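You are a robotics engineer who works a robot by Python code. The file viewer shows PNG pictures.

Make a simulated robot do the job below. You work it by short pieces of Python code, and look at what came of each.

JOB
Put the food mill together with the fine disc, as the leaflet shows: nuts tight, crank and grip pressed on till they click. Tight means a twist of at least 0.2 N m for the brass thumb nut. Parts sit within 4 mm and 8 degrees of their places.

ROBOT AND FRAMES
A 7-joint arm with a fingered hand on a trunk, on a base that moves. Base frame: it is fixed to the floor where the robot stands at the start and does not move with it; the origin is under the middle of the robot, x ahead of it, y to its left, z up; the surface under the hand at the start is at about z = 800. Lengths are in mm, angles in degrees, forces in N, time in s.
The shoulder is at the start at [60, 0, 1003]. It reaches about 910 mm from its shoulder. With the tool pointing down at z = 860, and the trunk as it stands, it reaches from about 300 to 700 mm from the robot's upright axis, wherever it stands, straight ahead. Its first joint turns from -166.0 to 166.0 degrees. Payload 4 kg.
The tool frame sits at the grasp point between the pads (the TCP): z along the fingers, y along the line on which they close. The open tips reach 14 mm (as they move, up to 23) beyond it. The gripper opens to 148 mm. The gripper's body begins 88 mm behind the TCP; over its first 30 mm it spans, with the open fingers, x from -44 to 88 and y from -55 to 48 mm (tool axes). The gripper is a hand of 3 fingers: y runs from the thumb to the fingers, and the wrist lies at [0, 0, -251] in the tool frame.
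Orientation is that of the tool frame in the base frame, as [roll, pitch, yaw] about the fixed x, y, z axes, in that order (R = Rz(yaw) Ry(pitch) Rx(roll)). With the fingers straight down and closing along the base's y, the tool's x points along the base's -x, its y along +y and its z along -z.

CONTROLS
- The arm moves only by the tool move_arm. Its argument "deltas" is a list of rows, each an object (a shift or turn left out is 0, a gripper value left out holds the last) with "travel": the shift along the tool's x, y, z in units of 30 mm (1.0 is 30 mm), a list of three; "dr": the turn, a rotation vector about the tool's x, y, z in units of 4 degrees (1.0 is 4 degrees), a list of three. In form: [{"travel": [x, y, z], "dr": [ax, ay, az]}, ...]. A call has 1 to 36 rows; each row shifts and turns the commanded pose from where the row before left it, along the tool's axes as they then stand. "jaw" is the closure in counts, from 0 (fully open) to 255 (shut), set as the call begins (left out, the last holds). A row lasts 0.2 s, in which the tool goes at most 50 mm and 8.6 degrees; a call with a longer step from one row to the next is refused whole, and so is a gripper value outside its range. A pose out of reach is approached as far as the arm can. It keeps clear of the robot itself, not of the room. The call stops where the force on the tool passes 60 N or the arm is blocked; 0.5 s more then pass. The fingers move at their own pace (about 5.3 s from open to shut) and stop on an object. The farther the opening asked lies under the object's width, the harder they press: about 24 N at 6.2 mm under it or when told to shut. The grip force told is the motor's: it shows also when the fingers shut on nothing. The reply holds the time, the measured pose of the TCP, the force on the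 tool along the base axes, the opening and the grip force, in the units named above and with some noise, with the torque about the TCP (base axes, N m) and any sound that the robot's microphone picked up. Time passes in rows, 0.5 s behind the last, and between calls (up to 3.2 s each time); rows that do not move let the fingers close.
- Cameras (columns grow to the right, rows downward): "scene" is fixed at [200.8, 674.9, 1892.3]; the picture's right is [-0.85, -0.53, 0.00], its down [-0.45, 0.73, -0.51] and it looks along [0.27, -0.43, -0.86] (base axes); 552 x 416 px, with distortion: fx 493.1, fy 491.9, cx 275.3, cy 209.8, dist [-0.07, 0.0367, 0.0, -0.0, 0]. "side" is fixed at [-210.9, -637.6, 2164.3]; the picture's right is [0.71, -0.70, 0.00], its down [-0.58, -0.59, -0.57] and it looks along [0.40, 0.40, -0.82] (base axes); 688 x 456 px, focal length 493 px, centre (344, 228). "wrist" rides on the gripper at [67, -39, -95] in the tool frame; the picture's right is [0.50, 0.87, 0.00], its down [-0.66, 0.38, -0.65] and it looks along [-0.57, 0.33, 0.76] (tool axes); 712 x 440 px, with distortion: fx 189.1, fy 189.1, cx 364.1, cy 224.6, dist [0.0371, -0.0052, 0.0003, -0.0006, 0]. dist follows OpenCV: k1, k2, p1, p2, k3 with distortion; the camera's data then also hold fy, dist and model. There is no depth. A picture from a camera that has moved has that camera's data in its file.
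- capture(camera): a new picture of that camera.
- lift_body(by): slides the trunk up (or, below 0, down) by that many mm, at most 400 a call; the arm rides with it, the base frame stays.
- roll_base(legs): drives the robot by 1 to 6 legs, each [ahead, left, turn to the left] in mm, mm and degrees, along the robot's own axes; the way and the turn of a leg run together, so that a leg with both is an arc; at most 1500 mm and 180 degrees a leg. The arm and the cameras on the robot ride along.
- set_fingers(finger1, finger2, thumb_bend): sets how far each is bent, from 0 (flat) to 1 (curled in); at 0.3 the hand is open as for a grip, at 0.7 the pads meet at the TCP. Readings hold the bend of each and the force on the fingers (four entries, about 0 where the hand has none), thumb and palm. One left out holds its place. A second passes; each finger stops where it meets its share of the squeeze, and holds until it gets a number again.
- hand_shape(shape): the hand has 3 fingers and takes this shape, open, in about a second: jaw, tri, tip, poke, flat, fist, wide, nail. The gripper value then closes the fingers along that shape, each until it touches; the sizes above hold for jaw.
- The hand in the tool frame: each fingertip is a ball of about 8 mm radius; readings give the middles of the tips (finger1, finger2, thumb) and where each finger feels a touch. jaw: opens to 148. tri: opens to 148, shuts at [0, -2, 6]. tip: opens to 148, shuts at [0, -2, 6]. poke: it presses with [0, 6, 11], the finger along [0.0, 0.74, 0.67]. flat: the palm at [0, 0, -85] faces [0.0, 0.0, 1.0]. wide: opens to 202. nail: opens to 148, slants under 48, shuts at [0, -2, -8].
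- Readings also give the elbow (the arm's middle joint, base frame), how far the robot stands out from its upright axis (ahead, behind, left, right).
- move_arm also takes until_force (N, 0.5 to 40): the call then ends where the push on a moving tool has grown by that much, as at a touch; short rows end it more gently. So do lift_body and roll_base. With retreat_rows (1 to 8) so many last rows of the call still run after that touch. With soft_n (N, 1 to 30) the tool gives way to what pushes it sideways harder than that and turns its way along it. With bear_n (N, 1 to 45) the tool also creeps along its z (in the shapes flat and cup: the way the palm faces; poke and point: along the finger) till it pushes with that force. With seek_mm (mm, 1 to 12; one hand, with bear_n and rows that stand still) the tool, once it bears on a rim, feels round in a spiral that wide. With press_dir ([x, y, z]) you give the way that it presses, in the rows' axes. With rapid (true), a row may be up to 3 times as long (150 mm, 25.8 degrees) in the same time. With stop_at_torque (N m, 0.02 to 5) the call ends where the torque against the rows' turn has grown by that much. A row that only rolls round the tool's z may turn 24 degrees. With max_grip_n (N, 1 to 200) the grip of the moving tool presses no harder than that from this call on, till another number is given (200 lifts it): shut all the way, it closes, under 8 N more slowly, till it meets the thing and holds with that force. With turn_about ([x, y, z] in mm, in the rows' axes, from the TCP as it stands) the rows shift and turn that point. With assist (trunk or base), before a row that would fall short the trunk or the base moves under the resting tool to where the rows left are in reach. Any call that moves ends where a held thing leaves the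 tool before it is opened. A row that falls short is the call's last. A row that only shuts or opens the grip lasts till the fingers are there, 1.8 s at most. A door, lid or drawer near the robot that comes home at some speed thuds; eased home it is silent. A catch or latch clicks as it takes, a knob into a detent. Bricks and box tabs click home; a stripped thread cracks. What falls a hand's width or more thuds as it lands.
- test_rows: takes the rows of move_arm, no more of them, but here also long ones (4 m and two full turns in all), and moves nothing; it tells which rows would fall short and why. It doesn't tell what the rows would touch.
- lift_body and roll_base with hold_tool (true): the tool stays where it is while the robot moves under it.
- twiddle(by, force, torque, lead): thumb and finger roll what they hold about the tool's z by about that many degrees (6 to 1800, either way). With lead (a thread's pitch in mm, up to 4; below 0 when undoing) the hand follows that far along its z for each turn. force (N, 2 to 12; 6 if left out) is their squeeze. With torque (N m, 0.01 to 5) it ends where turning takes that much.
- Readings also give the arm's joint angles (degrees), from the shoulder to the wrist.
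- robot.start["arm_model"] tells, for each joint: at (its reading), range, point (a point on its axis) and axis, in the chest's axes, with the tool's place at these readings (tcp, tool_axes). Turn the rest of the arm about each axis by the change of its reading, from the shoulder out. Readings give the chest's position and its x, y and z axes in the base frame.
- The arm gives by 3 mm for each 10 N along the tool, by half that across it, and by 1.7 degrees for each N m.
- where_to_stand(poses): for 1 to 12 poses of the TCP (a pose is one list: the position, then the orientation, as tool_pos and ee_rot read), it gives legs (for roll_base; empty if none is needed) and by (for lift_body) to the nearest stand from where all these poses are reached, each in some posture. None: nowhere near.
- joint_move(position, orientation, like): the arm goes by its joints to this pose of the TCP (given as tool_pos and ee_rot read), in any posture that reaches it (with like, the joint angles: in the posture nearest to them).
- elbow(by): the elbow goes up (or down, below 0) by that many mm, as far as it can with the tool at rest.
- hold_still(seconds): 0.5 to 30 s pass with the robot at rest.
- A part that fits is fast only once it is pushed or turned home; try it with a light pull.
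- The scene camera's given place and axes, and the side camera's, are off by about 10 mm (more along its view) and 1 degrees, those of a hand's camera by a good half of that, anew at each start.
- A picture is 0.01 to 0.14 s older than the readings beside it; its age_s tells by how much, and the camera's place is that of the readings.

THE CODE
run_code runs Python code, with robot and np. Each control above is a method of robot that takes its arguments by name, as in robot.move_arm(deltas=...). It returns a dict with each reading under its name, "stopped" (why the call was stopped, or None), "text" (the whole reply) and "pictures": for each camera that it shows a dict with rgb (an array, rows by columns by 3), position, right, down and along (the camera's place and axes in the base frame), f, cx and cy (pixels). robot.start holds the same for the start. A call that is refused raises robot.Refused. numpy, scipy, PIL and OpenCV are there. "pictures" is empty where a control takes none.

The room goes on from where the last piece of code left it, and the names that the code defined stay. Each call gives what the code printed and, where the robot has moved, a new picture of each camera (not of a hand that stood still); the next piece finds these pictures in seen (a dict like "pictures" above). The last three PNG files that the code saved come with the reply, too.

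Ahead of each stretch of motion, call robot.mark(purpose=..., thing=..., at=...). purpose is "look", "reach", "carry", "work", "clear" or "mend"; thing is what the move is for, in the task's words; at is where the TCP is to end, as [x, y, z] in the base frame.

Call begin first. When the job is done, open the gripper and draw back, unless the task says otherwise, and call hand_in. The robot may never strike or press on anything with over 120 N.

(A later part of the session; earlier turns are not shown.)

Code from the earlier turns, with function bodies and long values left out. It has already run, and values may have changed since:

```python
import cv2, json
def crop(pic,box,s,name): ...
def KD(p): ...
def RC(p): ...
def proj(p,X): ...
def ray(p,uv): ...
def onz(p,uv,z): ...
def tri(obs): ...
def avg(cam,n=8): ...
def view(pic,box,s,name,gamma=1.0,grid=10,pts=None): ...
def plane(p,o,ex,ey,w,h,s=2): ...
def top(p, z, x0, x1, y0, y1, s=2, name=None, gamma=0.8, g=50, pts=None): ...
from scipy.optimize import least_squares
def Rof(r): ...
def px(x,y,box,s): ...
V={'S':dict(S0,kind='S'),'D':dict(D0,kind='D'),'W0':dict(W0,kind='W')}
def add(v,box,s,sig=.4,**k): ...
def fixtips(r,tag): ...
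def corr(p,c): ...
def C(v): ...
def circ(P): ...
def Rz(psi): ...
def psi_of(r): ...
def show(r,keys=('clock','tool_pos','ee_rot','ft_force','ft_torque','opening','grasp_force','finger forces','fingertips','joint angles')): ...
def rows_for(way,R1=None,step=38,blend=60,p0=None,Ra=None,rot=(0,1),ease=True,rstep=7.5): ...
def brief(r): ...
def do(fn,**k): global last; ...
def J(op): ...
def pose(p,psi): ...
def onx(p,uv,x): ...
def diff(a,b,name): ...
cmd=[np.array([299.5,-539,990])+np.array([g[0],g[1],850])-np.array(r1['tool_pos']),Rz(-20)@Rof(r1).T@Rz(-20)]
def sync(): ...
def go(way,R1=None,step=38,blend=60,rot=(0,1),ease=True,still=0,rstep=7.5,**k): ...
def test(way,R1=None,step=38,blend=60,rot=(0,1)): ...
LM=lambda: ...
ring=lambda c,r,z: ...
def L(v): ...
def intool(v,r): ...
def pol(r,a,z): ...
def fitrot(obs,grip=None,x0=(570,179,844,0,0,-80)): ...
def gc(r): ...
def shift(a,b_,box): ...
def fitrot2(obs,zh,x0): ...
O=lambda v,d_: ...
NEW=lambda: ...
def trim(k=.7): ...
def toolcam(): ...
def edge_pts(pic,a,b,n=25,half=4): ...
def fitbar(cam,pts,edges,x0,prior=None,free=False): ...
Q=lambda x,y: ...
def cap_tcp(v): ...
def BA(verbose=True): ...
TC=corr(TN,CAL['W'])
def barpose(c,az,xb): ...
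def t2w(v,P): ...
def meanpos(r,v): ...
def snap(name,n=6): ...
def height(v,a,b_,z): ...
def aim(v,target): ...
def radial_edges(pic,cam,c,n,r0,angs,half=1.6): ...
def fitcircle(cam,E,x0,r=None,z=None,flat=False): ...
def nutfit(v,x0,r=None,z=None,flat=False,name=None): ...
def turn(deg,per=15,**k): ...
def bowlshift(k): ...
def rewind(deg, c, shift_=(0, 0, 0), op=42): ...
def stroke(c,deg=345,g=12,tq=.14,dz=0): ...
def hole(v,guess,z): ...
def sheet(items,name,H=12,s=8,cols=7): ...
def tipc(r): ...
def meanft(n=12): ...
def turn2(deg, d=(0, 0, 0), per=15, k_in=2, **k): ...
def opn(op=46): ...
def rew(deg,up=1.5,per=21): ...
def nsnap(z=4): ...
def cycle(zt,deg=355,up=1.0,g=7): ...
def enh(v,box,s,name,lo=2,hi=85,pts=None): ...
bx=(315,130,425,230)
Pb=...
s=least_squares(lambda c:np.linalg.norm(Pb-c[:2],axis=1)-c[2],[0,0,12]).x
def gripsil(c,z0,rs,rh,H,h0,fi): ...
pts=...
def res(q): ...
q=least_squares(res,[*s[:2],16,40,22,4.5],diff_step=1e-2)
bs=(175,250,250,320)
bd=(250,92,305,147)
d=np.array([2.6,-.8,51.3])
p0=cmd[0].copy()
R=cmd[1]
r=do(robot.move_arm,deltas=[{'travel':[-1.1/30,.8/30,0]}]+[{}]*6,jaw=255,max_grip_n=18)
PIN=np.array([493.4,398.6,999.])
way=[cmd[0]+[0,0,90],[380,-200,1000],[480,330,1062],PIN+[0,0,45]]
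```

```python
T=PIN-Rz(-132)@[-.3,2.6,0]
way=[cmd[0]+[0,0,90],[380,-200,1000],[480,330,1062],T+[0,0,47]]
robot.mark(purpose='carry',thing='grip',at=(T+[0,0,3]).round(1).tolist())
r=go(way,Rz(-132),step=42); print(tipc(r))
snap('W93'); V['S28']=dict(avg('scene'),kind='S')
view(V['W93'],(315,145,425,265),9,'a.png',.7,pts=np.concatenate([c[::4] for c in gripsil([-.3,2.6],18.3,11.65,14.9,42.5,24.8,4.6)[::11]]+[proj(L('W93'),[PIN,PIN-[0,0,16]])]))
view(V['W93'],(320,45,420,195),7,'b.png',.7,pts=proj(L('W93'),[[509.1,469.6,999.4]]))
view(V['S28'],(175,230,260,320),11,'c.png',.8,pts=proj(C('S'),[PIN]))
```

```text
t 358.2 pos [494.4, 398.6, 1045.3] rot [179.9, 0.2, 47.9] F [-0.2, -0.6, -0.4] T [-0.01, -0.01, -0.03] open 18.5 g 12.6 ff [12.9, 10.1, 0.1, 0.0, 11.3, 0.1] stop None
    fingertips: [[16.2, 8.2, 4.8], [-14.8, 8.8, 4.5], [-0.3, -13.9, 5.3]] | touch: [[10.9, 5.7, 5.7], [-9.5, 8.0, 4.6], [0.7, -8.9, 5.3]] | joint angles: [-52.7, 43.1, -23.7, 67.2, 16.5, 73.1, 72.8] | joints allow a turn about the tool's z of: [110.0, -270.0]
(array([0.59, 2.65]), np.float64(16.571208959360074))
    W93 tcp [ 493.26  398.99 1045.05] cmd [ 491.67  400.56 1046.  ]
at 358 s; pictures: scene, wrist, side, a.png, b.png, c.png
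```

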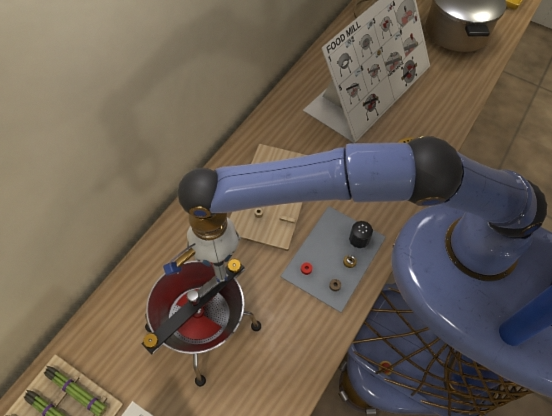

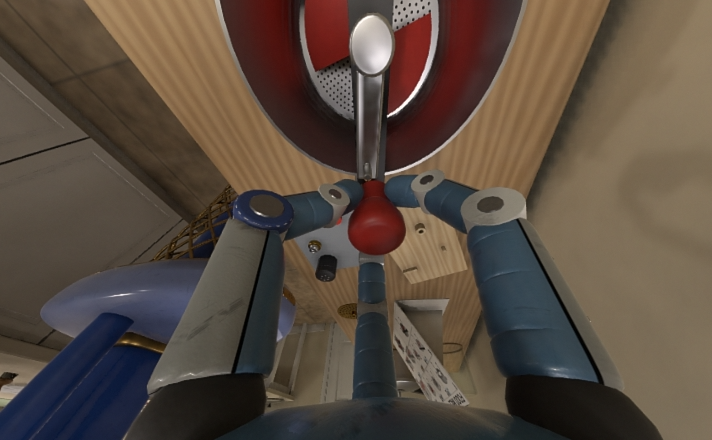

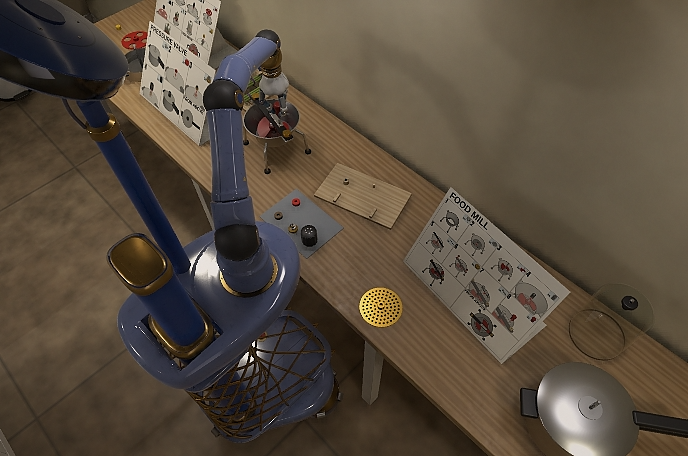

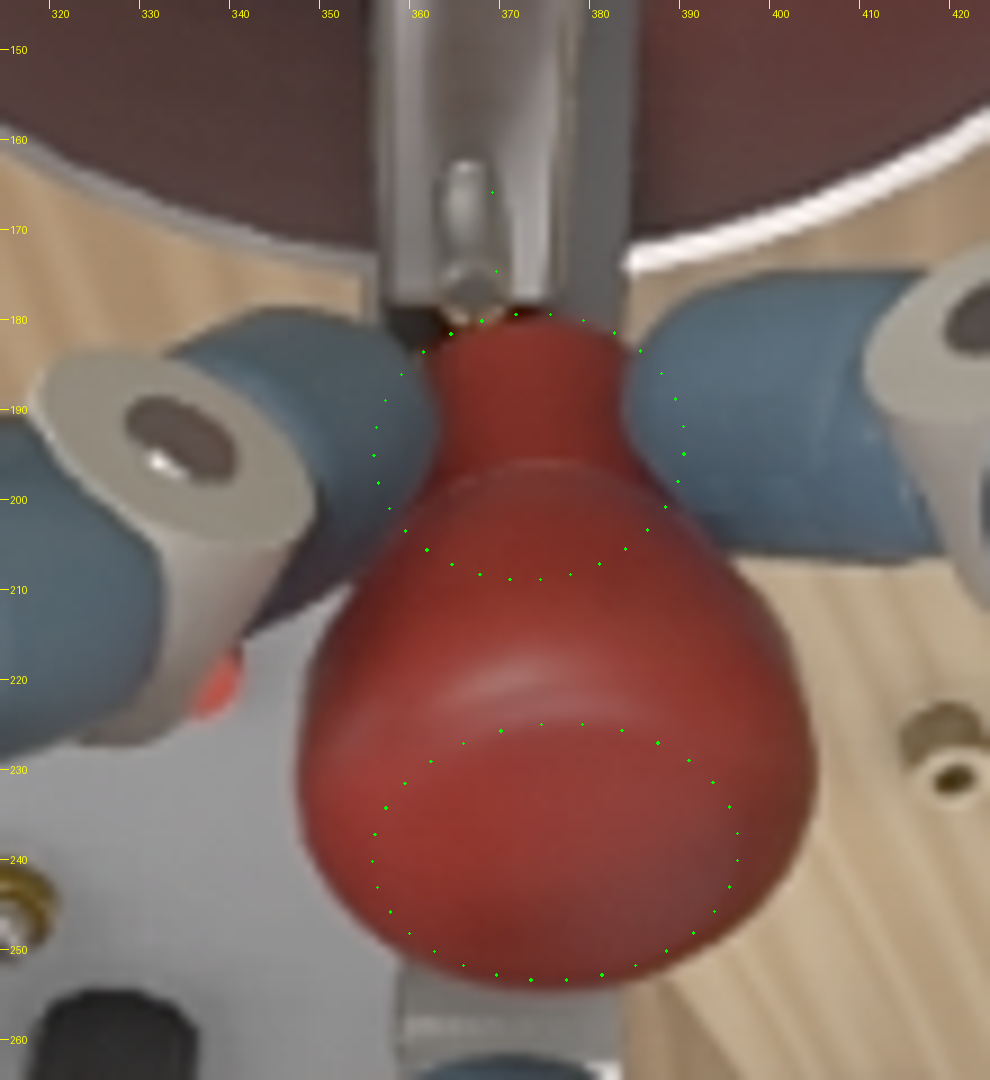

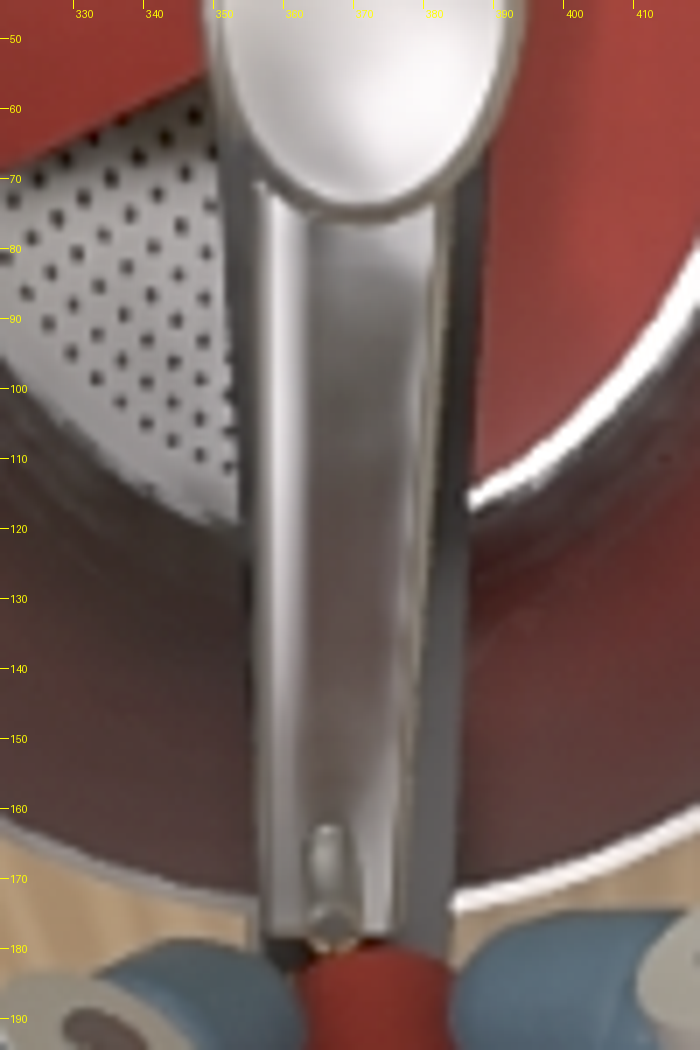

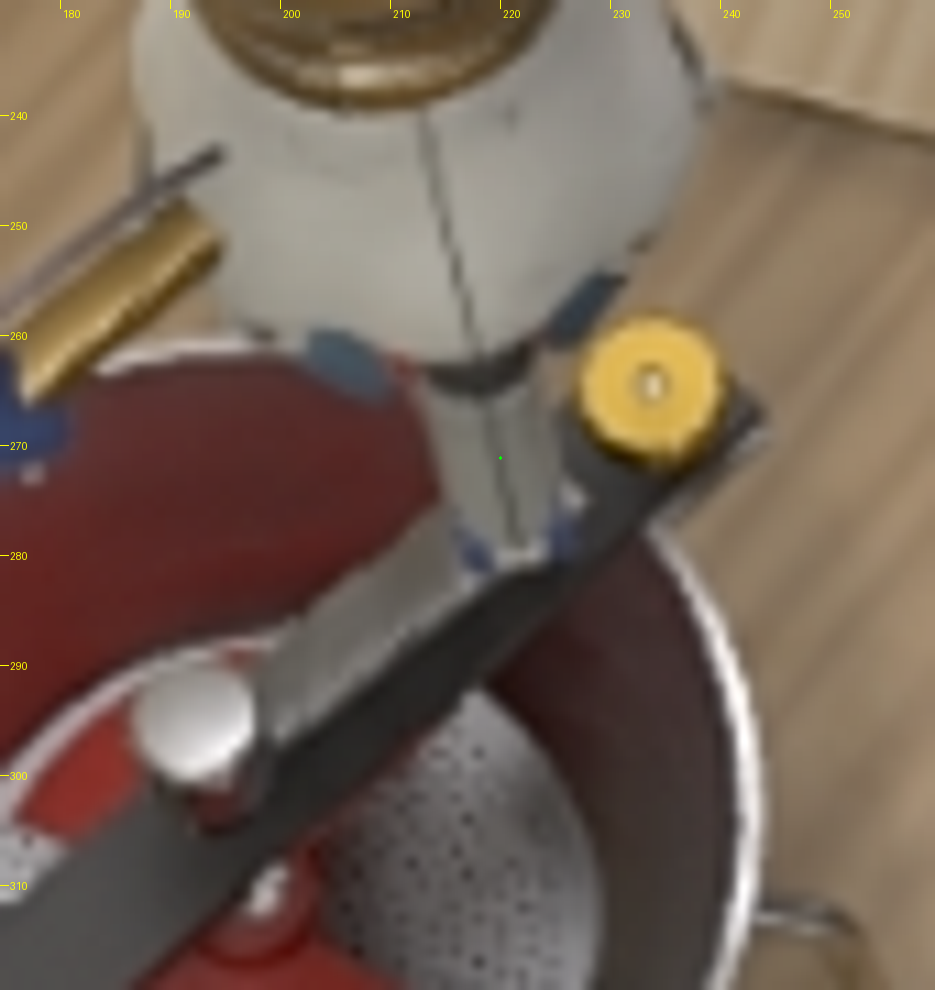

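```python
bx=(315,145,425,265)
hb=nutfit('W93',[*onz(TC,(371.5,45),45),0,0,11.4],z=45,flat=True); hb=nutfit('W93',hb,z=45,flat=True)
view(V['W93'],(330,5,415,90),11,'b.png',.8,pts=proj(TC,[hb[:3]]+[hb[:3]+hb[5]*np.array([np.cos(t),np.sin(t),0]) for t in np.arange(0,6.28,.3)]))
enh('W93',(350,155,390,195),24,'a.png',lo=15,hi=99)
for z in(43,44,45,46,47):
    p=onz(TC,px(472,293,bx,9),z); print(p,np.linalg.norm(p[:2]-hb[:2]),p[:2]-[-.4,2.5])
print(t2w('W93',hb[:3]))
print('dist on table W81',np.linalg.norm(onz(TC,px(40,560,(290,130,470,270),6),30)[:2]-[1.2,1.9]), 'W89',[np.linalg.norm((onz(TC,px(138,1015,(250,55,450,265),5),z)-onz(TC,px(594,840,(250,55,450,265),5),-4))[:2]) for z in(-5,-4,-3)])
```

```text
W93 [ 61.42 -35.62  44.97  -0.01  -0.    10.61] [0.06 0.06 0.3  0.2  0.2  0.05] 29.0
W93 [ 61.43 -35.61  44.97  -0.01  -0.    10.6 ] [0.06 0.06 0.3  0.2  0.2  0.05] 26.8
[-1.75 -1.24 43.  ] 71.92460965095347 [-1.35 -3.74]
[-2.18 -0.98 44.  ] 72.43345728107029 [-1.78 -3.48]
[-2.62 -0.71 45.  ] 72.94231278346383 [-2.22 -3.21]
[-3.05 -0.45 46.  ] 73.45117599452126 [-2.65 -2.95]
[-3.49 -0.19 47.  ] 73.9600467551301 [-3.09 -2.69]
[508.15 468.46 999.89]
dist on table W81 73.28238769700428 W89 [np.float64(71.62041622636873), np.float64(72.81123291809219), np.float64(74.0102266351474)]
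at 358 s; pictures: b.png, a.png
```

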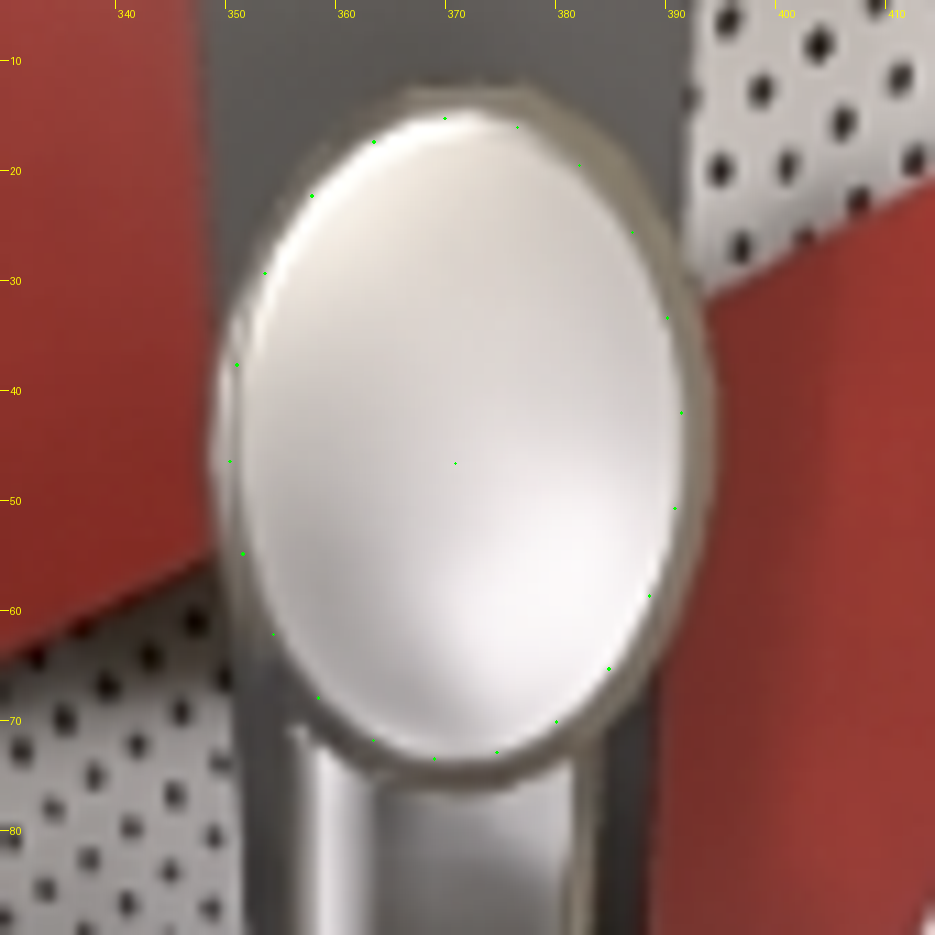

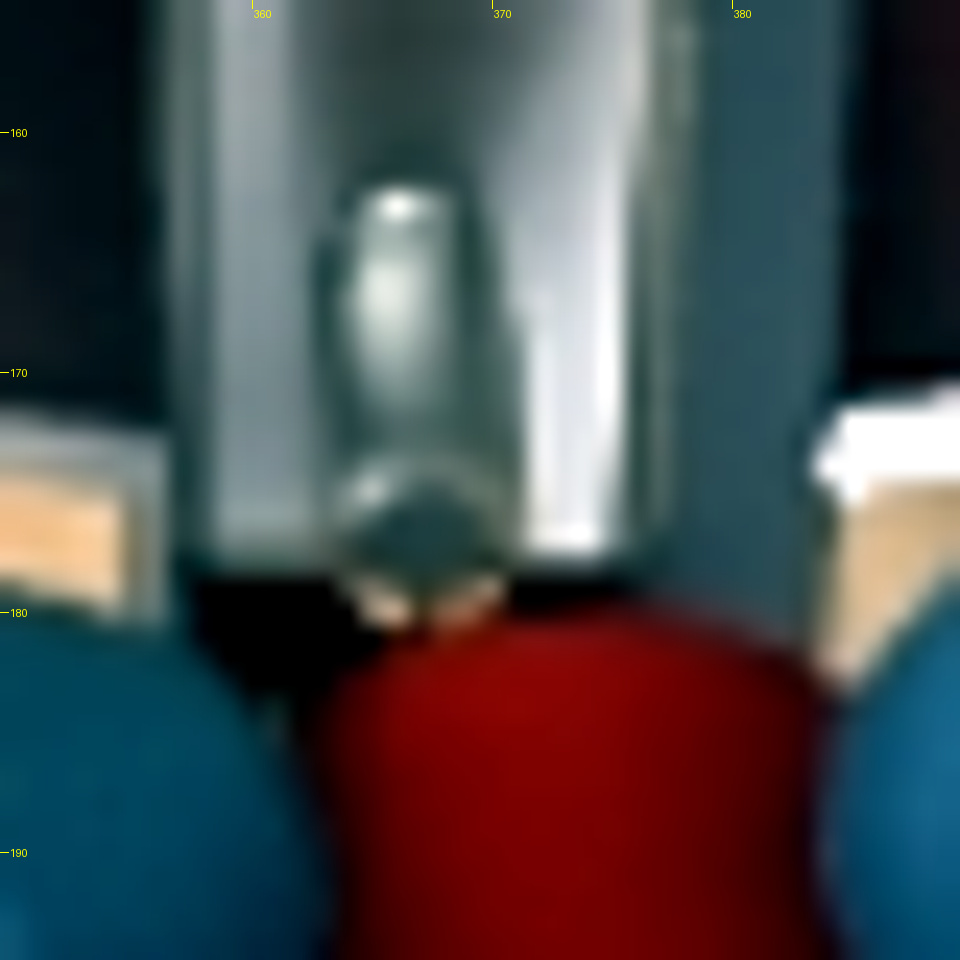

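```python
tgt=cmd[0]+cmd[1]@[-2.1,-3.3,20]
r=go([tgt],step=9)
snap('W94')
hb2=nutfit('W94',[hb[0]+2.1,hb[1]+3.3,25,0,0,10.6],z=25,flat=True); hb2=nutfit('W94',hb2,z=25,flat=True); print(hb[:3]-hb2[:3])
ring_=lambda c,r_:[np.array(c)+r_*np.array([np.cos(t),np.sin(t),0]) for t in np.arange(0,6.28,.4)]
print('pin base near edge W93',onz(TC,px(408,150,(350,155,390,195),24),61))
view(V['W94'],(345,155,400,210),18,'a.png',.7,pts=proj(TC,ring_([-.4,2.5,41],4)+ring_([-.4,2.5,18.3],11.65)))
view(V['W94'],(330,5,415,90),11,'b.png',.8,pts=proj(TC,[hb2[:3]]+ring_(hb2[:3],hb2[5])))
```

```text
t 359.3 pos [488.4, 398.7, 1026.5] rot [179.9, 0.1, 47.9] F [0.1, 0.5, 0.3] T [0.01, 0.01, 0.02] open 18.9 g 12.8 ff [12.9, 10.2, 0.0, 0.0, 11.2, 0.0] stop None
    fingertips: [[16.2, 8.2, 4.8], [-14.8, 8.8, 4.5], [-0.3, -13.9, 5.3]] | touch: [[11.3, 6.9, 5.6], [-9.5, 7.8, 4.8], [0.9, -9.3, 4.8]] | joint angles: [-53.3, 43.0, -23.4, 70.6, 16.7, 69.7, 72.7] | joints allow a turn about the tool's z of: [110.0, -270.0]
    W94 tcp [ 488.27  398.57 1026.56] cmd [ 487.81  401.21 1026.  ]
W94 [ 65.14 -31.75  24.96  -0.01  -0.01  10.46] [0.06 0.06 0.3  0.2  0.2  0.05] 37.2
W94 [ 65.14 -31.75  24.96  -0.01  -0.01  10.46] [0.06 0.06 0.3  0.2  0.2  0.05] 37.8
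[-3.7  -3.86 20.02]
pin base near edge W93 [ 2.81 -4.12 61.  ]
at 359 s; pictures: scene, wrist, side, a.png, b.png
```

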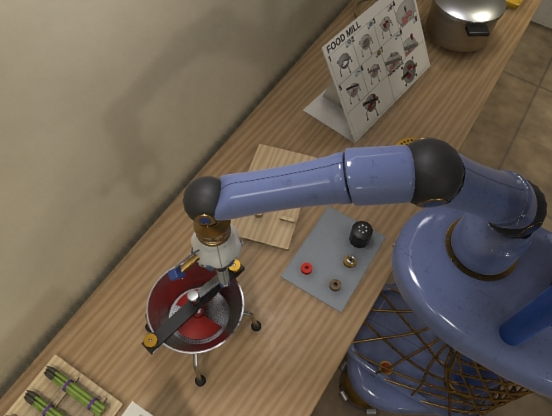

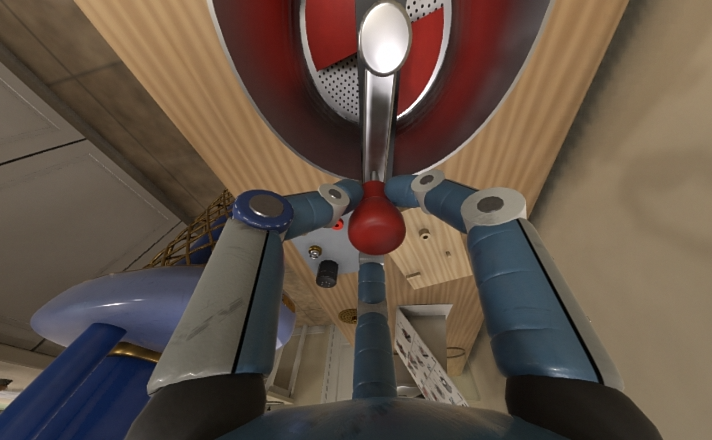

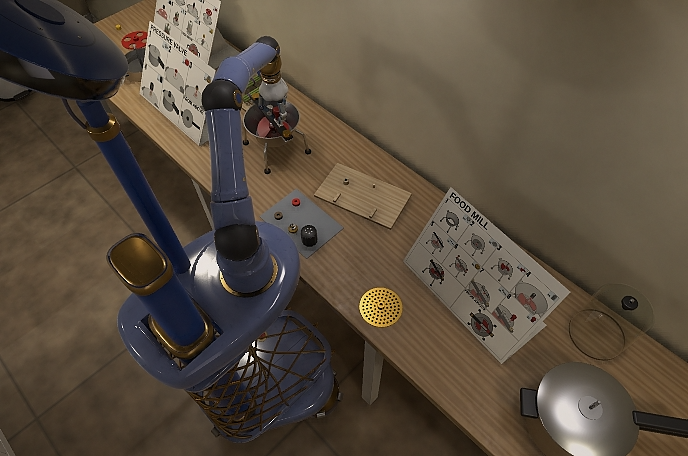

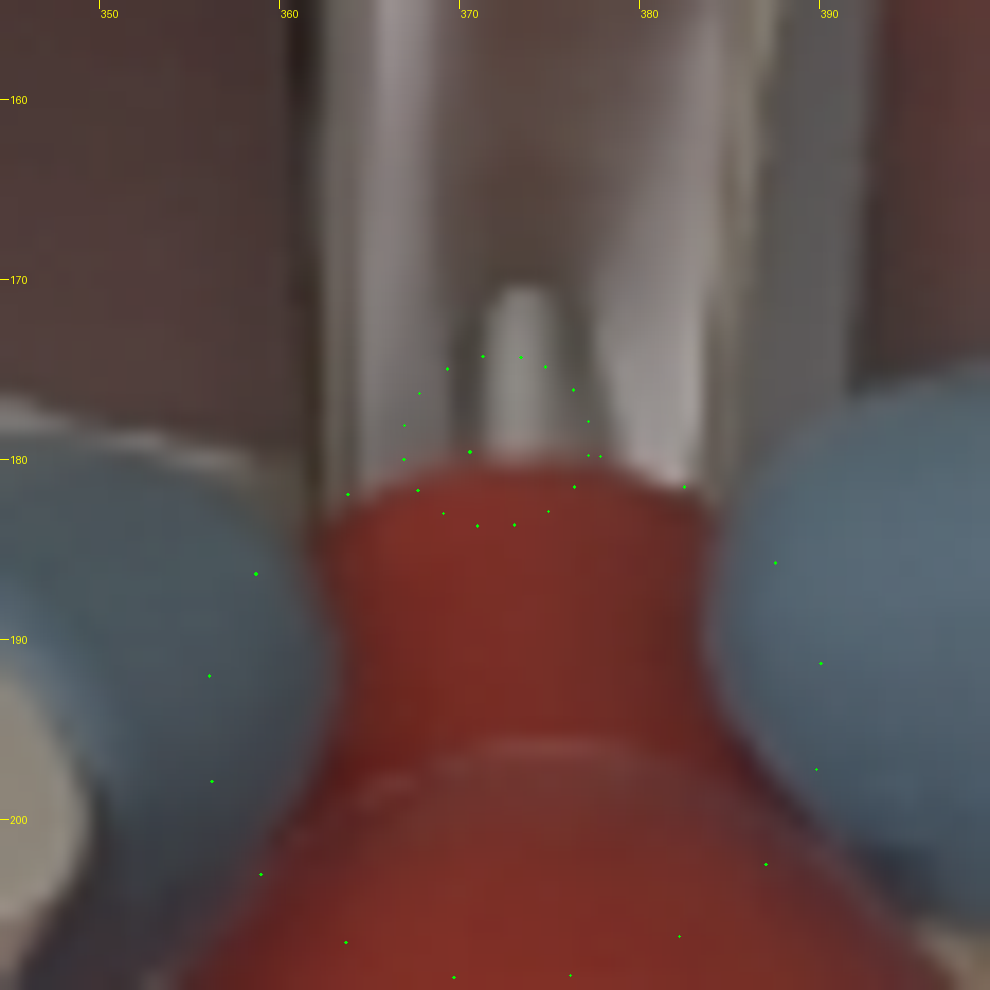

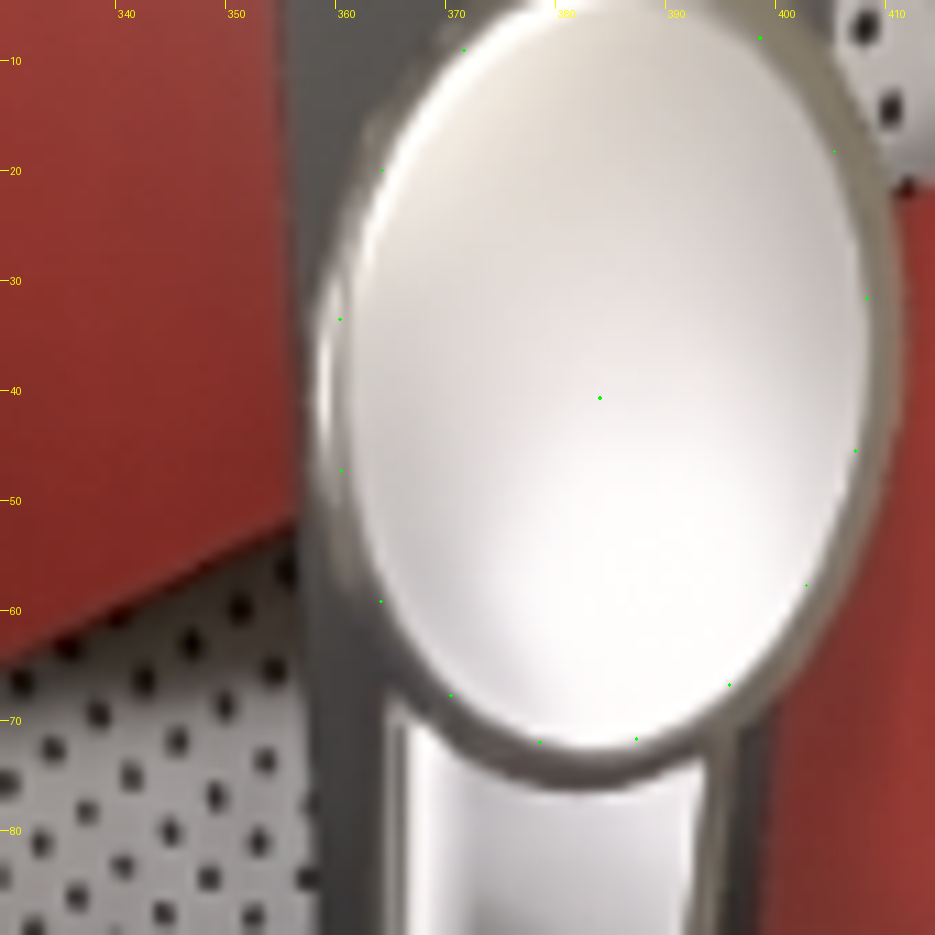

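```python
p0=cmd[0].copy(); R=cmd[1]
r=go([p0+R@[1.6,.5,1.5],p0+R@[1.6,.5,23]],step=3,blend=1,until_force=3.5)
snap('W95'); dz=V['W94']['tcp'][2]-V['W95']['tcp'][2]
hb3=nutfit('W95',[hb2[0]-1.5,hb2[1]-.4,25-dz,0,0,10.5],z=25-dz,flat=True); hb3=nutfit('W95',hb3,z=25-dz,flat=True); print(hb[:3]-hb3[:3])
view(V['W95'],(345,155,400,210),18,'a.png',.7,pts=proj(TC,ring_([-.4,2.5,44-dz],4)+ring_([-.4,2.5,18.3],11.65)))
```

```text
t 361.8 pos [488.8, 399.8, 1004.0] rot [179.9, -0.1, 47.9] F [0.1, 1.1, 0.3] T [0.04, -0.01, 0.02] open 18.7 g 12.3 ff [13.6, 9.1, 0.0, 0.0, 11.9, 0.0] stop None
    fingertips: [[16.2, 8.2, 4.8], [-14.8, 8.8, 4.5], [-0.1, -14.9, 4.9]] | touch: [[11.4, 5.2, 4.5], [-9.7, 8.2, 4.3], [1.0, -9.9, 4.2]] | joint angles: [-53.1, 44.6, -22.8, 72.1, 17.2, 66.6, 72.3] | joints allow a turn about the tool's z of: [120.0, -280.0]
    W95 tcp [ 488.58  399.38 1003.15] cmd [ 489.25  402.06 1003.  ]
W95 [ 63.13 -31.74   1.54  -0.01   0.01  10.39] [0.06 0.06 0.3  0.2  0.2  0.05] 29.7
W95 [ 63.12 -31.74   1.54  -0.02   0.01  10.39] [0.06 0.06 0.3  0.2  0.2  0.05] 29.6
[-1.69 -3.87 43.43]
at 362 s; pictures: scene, wrist, side, a.png
```

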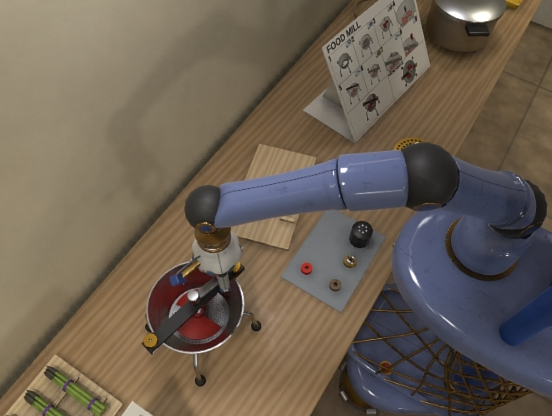

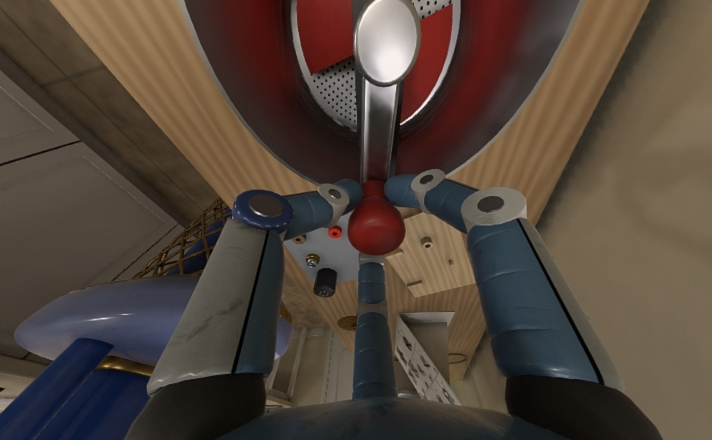

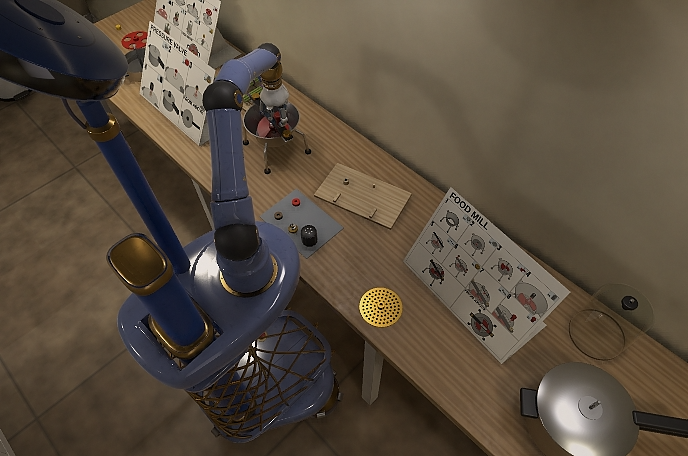

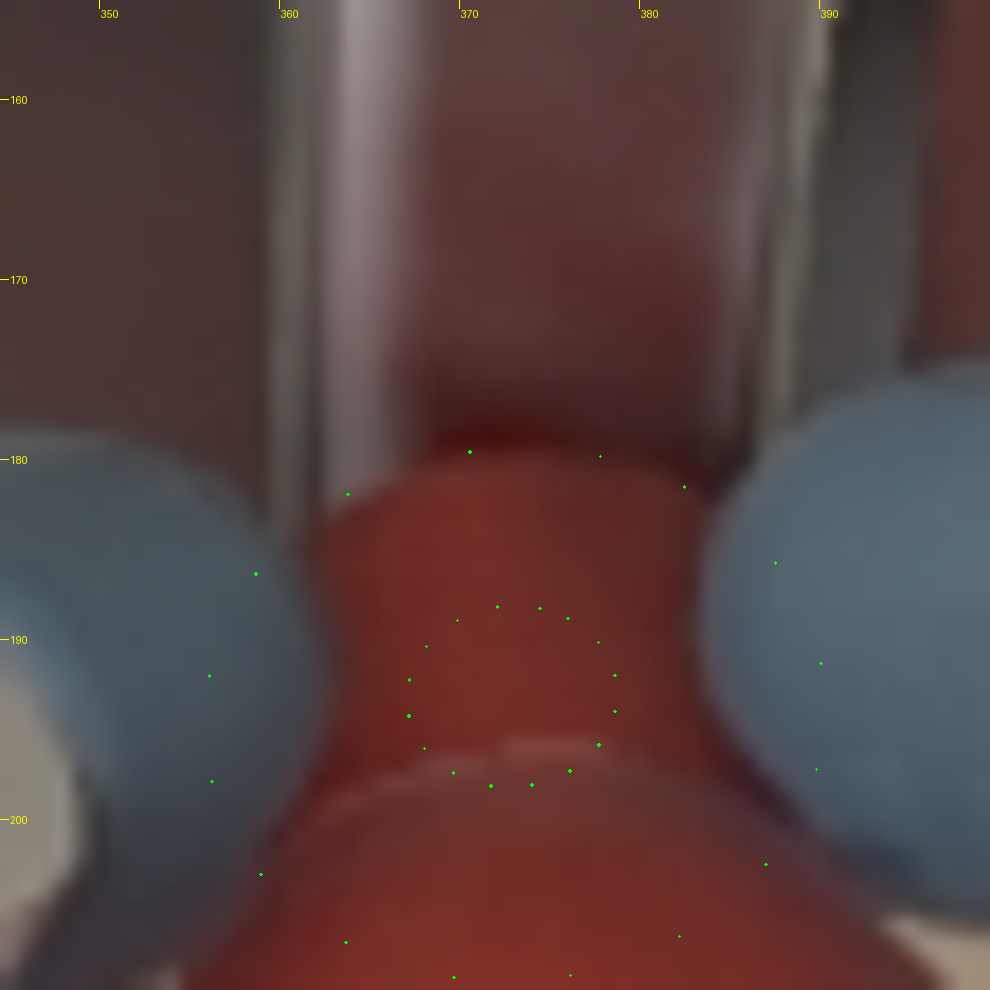

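```python
robot.mark(purpose='work',thing='grip',at=[488.8,399.8,999])
r=do(robot.move_arm,deltas=[{'travel':[0,0,1.2/30]}]*12,jaw=255,max_grip_n=22,until_force=18); sync()
snap('W96')
view(V['W96'],(315,145,425,265),9,'a.png',.7,pts=np.concatenate([c[::4] for c in gripsil([-.3,2.6],18.3,11.65,14.9,42.5,24.8,4.6)[::11]]))
```

```text
t 364.9 pos [491.2, 400.6, 1000.1] rot [179.9, -0.2, 48.0] F [-0.4, 0.1, 6.1] T [0.07, 0.01, 0.0] open 20.9 g 21.8 ff [23.1, 19.7, 0.0, 0.1, 21.8, 0.1] stop stopped in row 12: the force on the tool changed by as much as was asked; the commanded pose now lies on the row's line, as far along as the tool got
    fingertips: [[14.6, 8.9, 4.9], [-13.9, 7.8, 4.9], [0.1, -12.6, 4.8]] | touch: [[11.9, 6.5, 5.5], [-9.8, 7.6, 5.6], [1.3, -8.4, 3.7]] | joint angles: [-52.8, 45.0, -22.6, 71.9, 17.2, 66.3, 72.1] | joints allow a turn about the tool's z of: [120.0, -280.0] | heard: snap | stopped in row 12: the force on the tool changed by as much as was asked; the commanded pose now lies on the row's line, as far along as the tool got
    W96 tcp [491.36 400.22 999.91] cmd [ 491.2  400.6 1000.1]
at 365 s; pictures: scene, wrist, side, a.png
```

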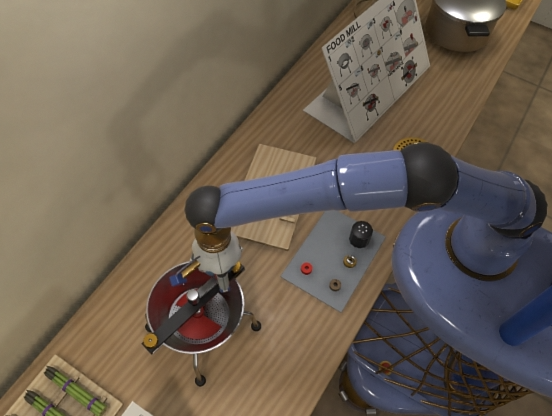

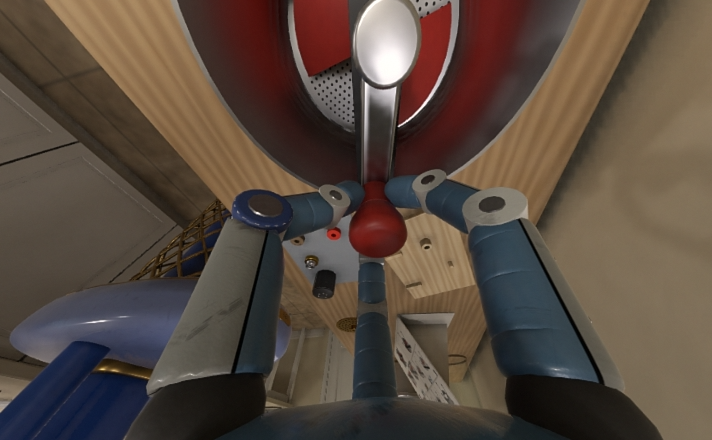

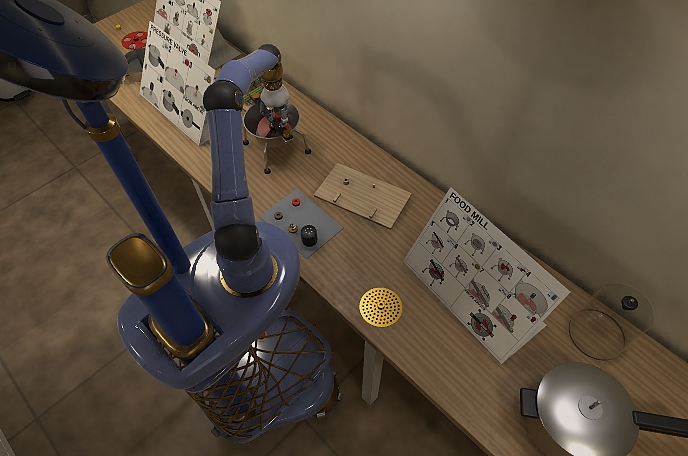

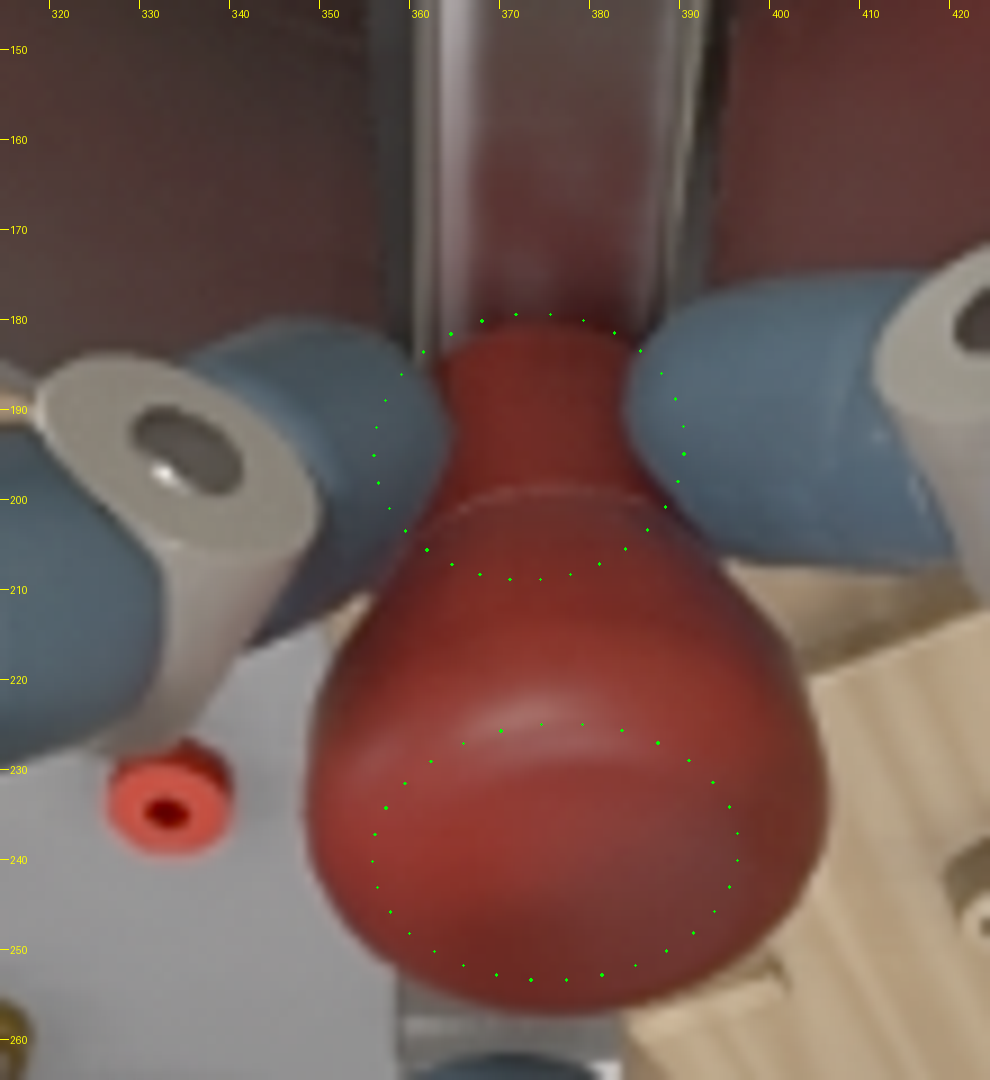

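```python
robot.mark(purpose='work',thing='grip',at=(cmd[0]+[0,0,5]).round(1).tolist())
r=do(robot.move_arm,deltas=[{'travel':[0,0,-1/30]}]*10+[{}]*2,until_force=10.5); sync()
snap('W97')
view(V['W97'],(280,0,470,265),4,'a.png',.7)
view(V['W96'],(280,0,470,265),4,'b.png',.7)
```

```text
t 367.4 pos [490.1, 402.3, 1006.0] rot [180.0, 0.0, 48.0] F [1.7, 4.6, -4.6] T [-0.03, -0.02, -0.05] open 19.7 g 21.6 ff [21.1, 16.3, 0.0, 0.0, 19.5, 0.0] stop None
    mean force: [1.37, 4.41, -4.24] | fingertips: [[16.7, 7.8, 5.5], [-13.9, 7.8, 4.9], [0.2, -13.9, 4.4]] | touch: [[11.9, 6.0, 5.0], [-9.1, 7.0, 5.4], [1.5, -9.5, 5.8]] | joint angles: [-52.9, 44.6, -22.6, 71.4, 17.0, 67.3, 72.5] | joints allow a turn about the tool's z of: [110.0, -280.0]
    W97 tcp [ 489.64  402.44 1005.41] cmd [ 490.1  402.3 1006. ]
at 367 s; pictures: scene, wrist, side, a.png, b.png
```

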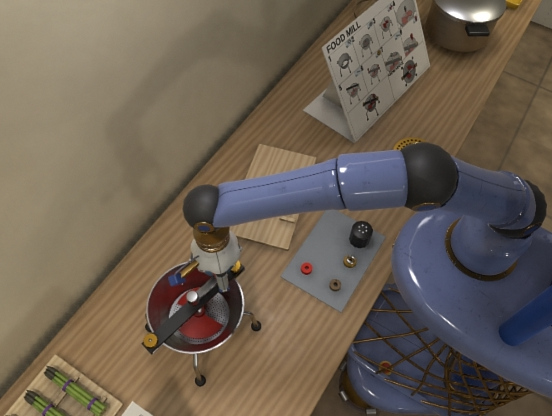

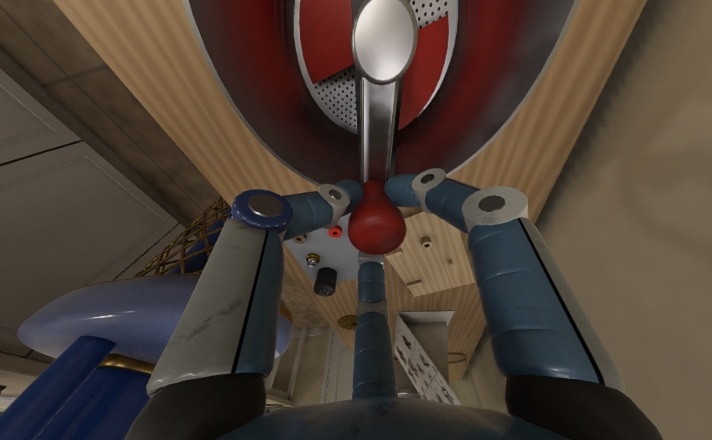

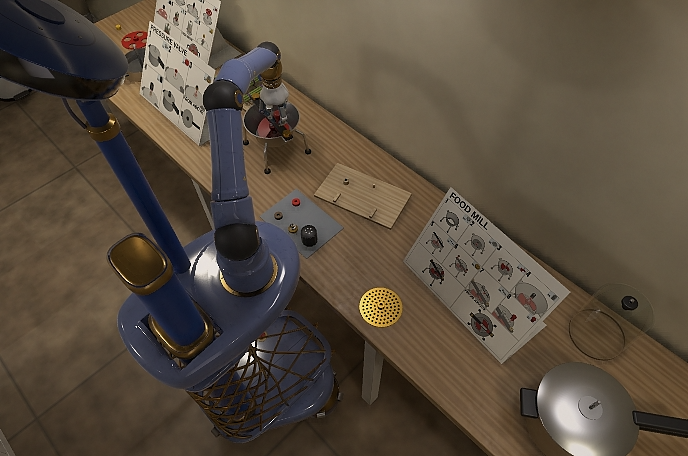

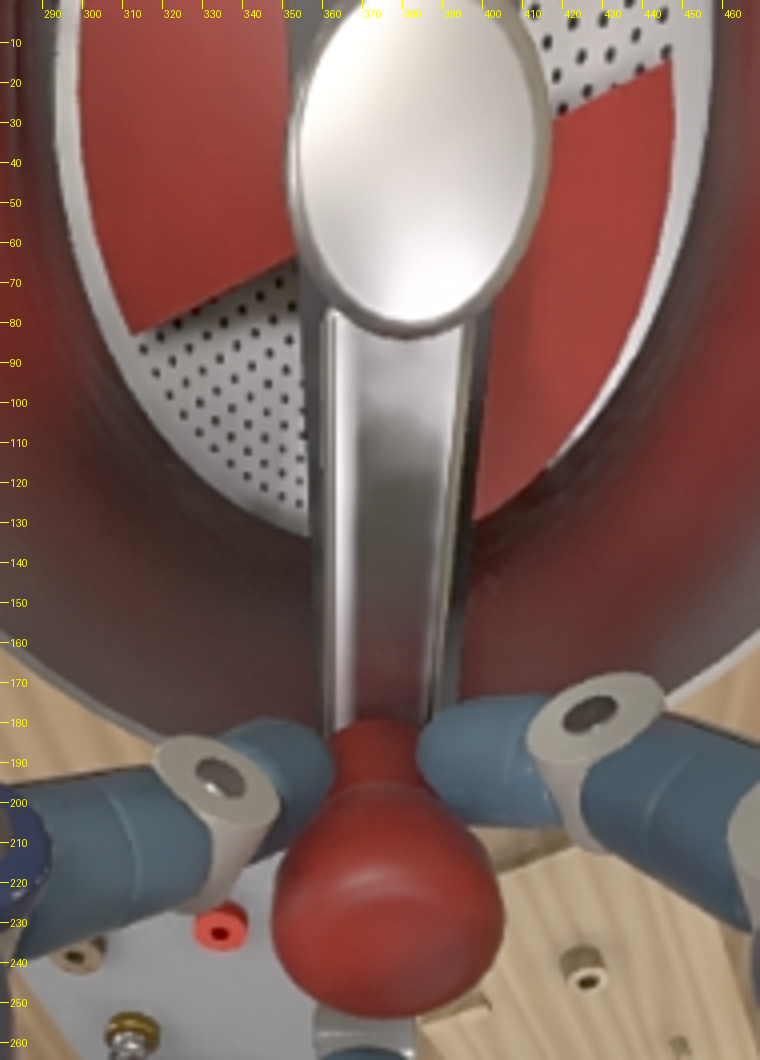

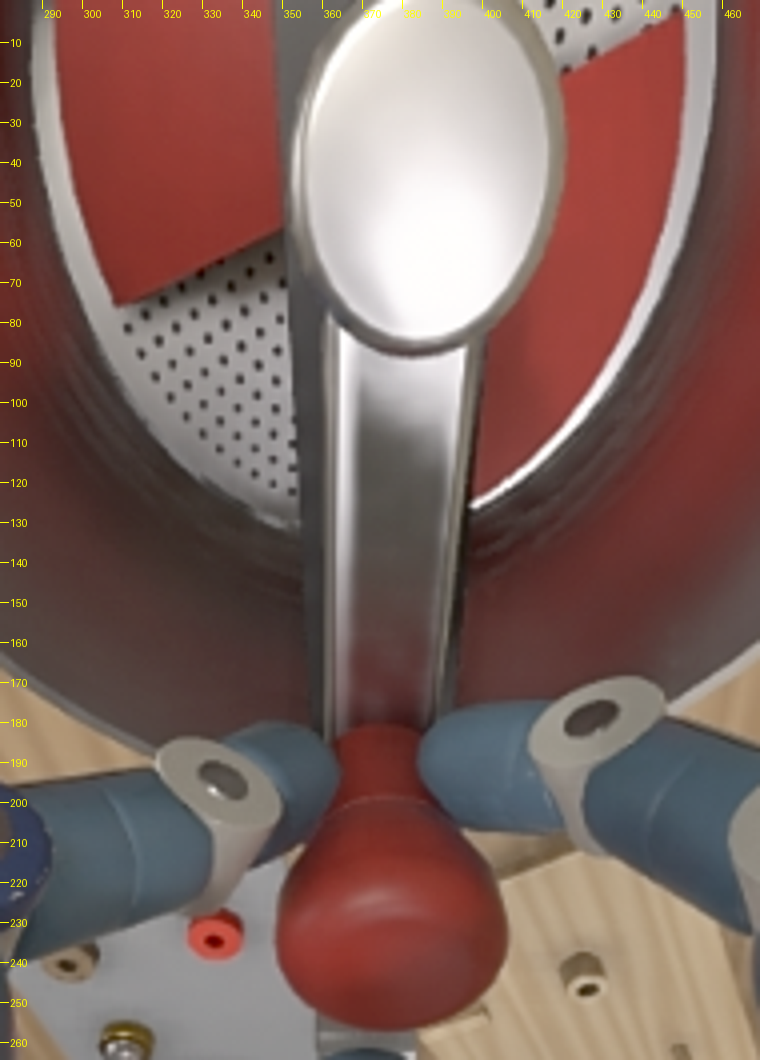

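```python
robot.mark(purpose='clear',thing='grip',at=[450,270,1120])
r=do(robot.move_arm,deltas=[{'travel':[0,0,2.8/30]}]*2)
r=do(robot.move_arm,deltas=[{}]*4,jaw=J(62))
if max(r['finger forces'])>.6 or r['opening']<48: r=do(robot.move_arm,deltas=[{}]*2)
assert max(r['finger forces'])<1 and r['opening']>48
sync(); snap('W98')
r=go([cmd[0]+[0,0,100],[455,270,1125]],step=30,blend=35)
snap('W99'); V['S29']=dict(avg('scene'),kind='S'); V['D20']=dict(avg('side'),kind='D')
view(V['W98'],(280,0,470,265),4,'a.png',.7)
view(V['S29'],(120,240,270,400),6.5,'b.png',.8)
view(V['D20'],(232,82,322,182),10,'c.png',.8)
```

```text
t 368.3 pos [488.2, 401.3, 1002.4] rot [180.0, -0.2, 47.9] F [1.6, 2.8, -1.0] T [0.07, -0.03, 0.0] open 19.9 g 21.7 ff [21.5, 17.6, 0.0, 0.1, 20.0, 0.0] stop None
    fingertips: [[16.7, 7.8, 5.5], [-13.9, 7.8, 4.9], [0.2, -13.9, 4.4]] | touch: [[11.9, 6.2, 5.0], [-9.5, 7.5, 4.8], [0.9, -8.8, 4.8]] | joint angles: [-53.0, 44.5, -22.5, 72.1, 17.0, 66.5, 72.4] | joints allow a turn about the tool's z of: [120.0, -280.0]
t 370.4 pos [489.5, 400.0, 1003.1] rot [180.0, -0.1, 48.0] F [-0.5, 0.3, -0.3] T [-0.02, 0.04, -0.03] open 60.9 g 0.0 ff [0.0, 0.0, 0.0, 0.0, 0.0, 0.0] stop None
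    mean force: [0.17, 0.38, -0.26] | fingertips: [[34.9, 19.2, 6.1], [-32.7, 18.3, 5.8], [0.3, -38.2, 6.1]] | joint angles: [-53.0, 44.5, -22.6, 72.2, 17.0, 66.6, 72.3] | joints allow a turn about the tool's z of: [120.0, -280.0]
    W98 tcp [ 488.65  399.71 1003.66] cmd [ 489.5  400.  1003.1]
t 372.9 pos [455.2, 272.3, 1125.9] rot [180.0, -0.1, 48.0] F [-0.4, -0.4, 0.4] T [-0.03, 0.02, 0.01] open 61.1 g 0.0 ff [0.0, 0.0, 0.1, 0.0, 0.1, 0.0] stop None
    fingertips: [[34.9, 19.2, 6.1], [-34.0, 19.5, 5.4], [0.3, -38.2, 6.1]] | joint angles: [-50.6, 20.3, -26.3, 89.1, 9.3, 72.7, 65.7] | joints allow a turn about the tool's z of: [150.0, -250.0]
    W99 tcp [ 455.34  272.02 1125.58] cmd [ 455.  270. 1125.]
at 373 s; pictures: scene, wrist, side, a.png, b.png, c.png
```

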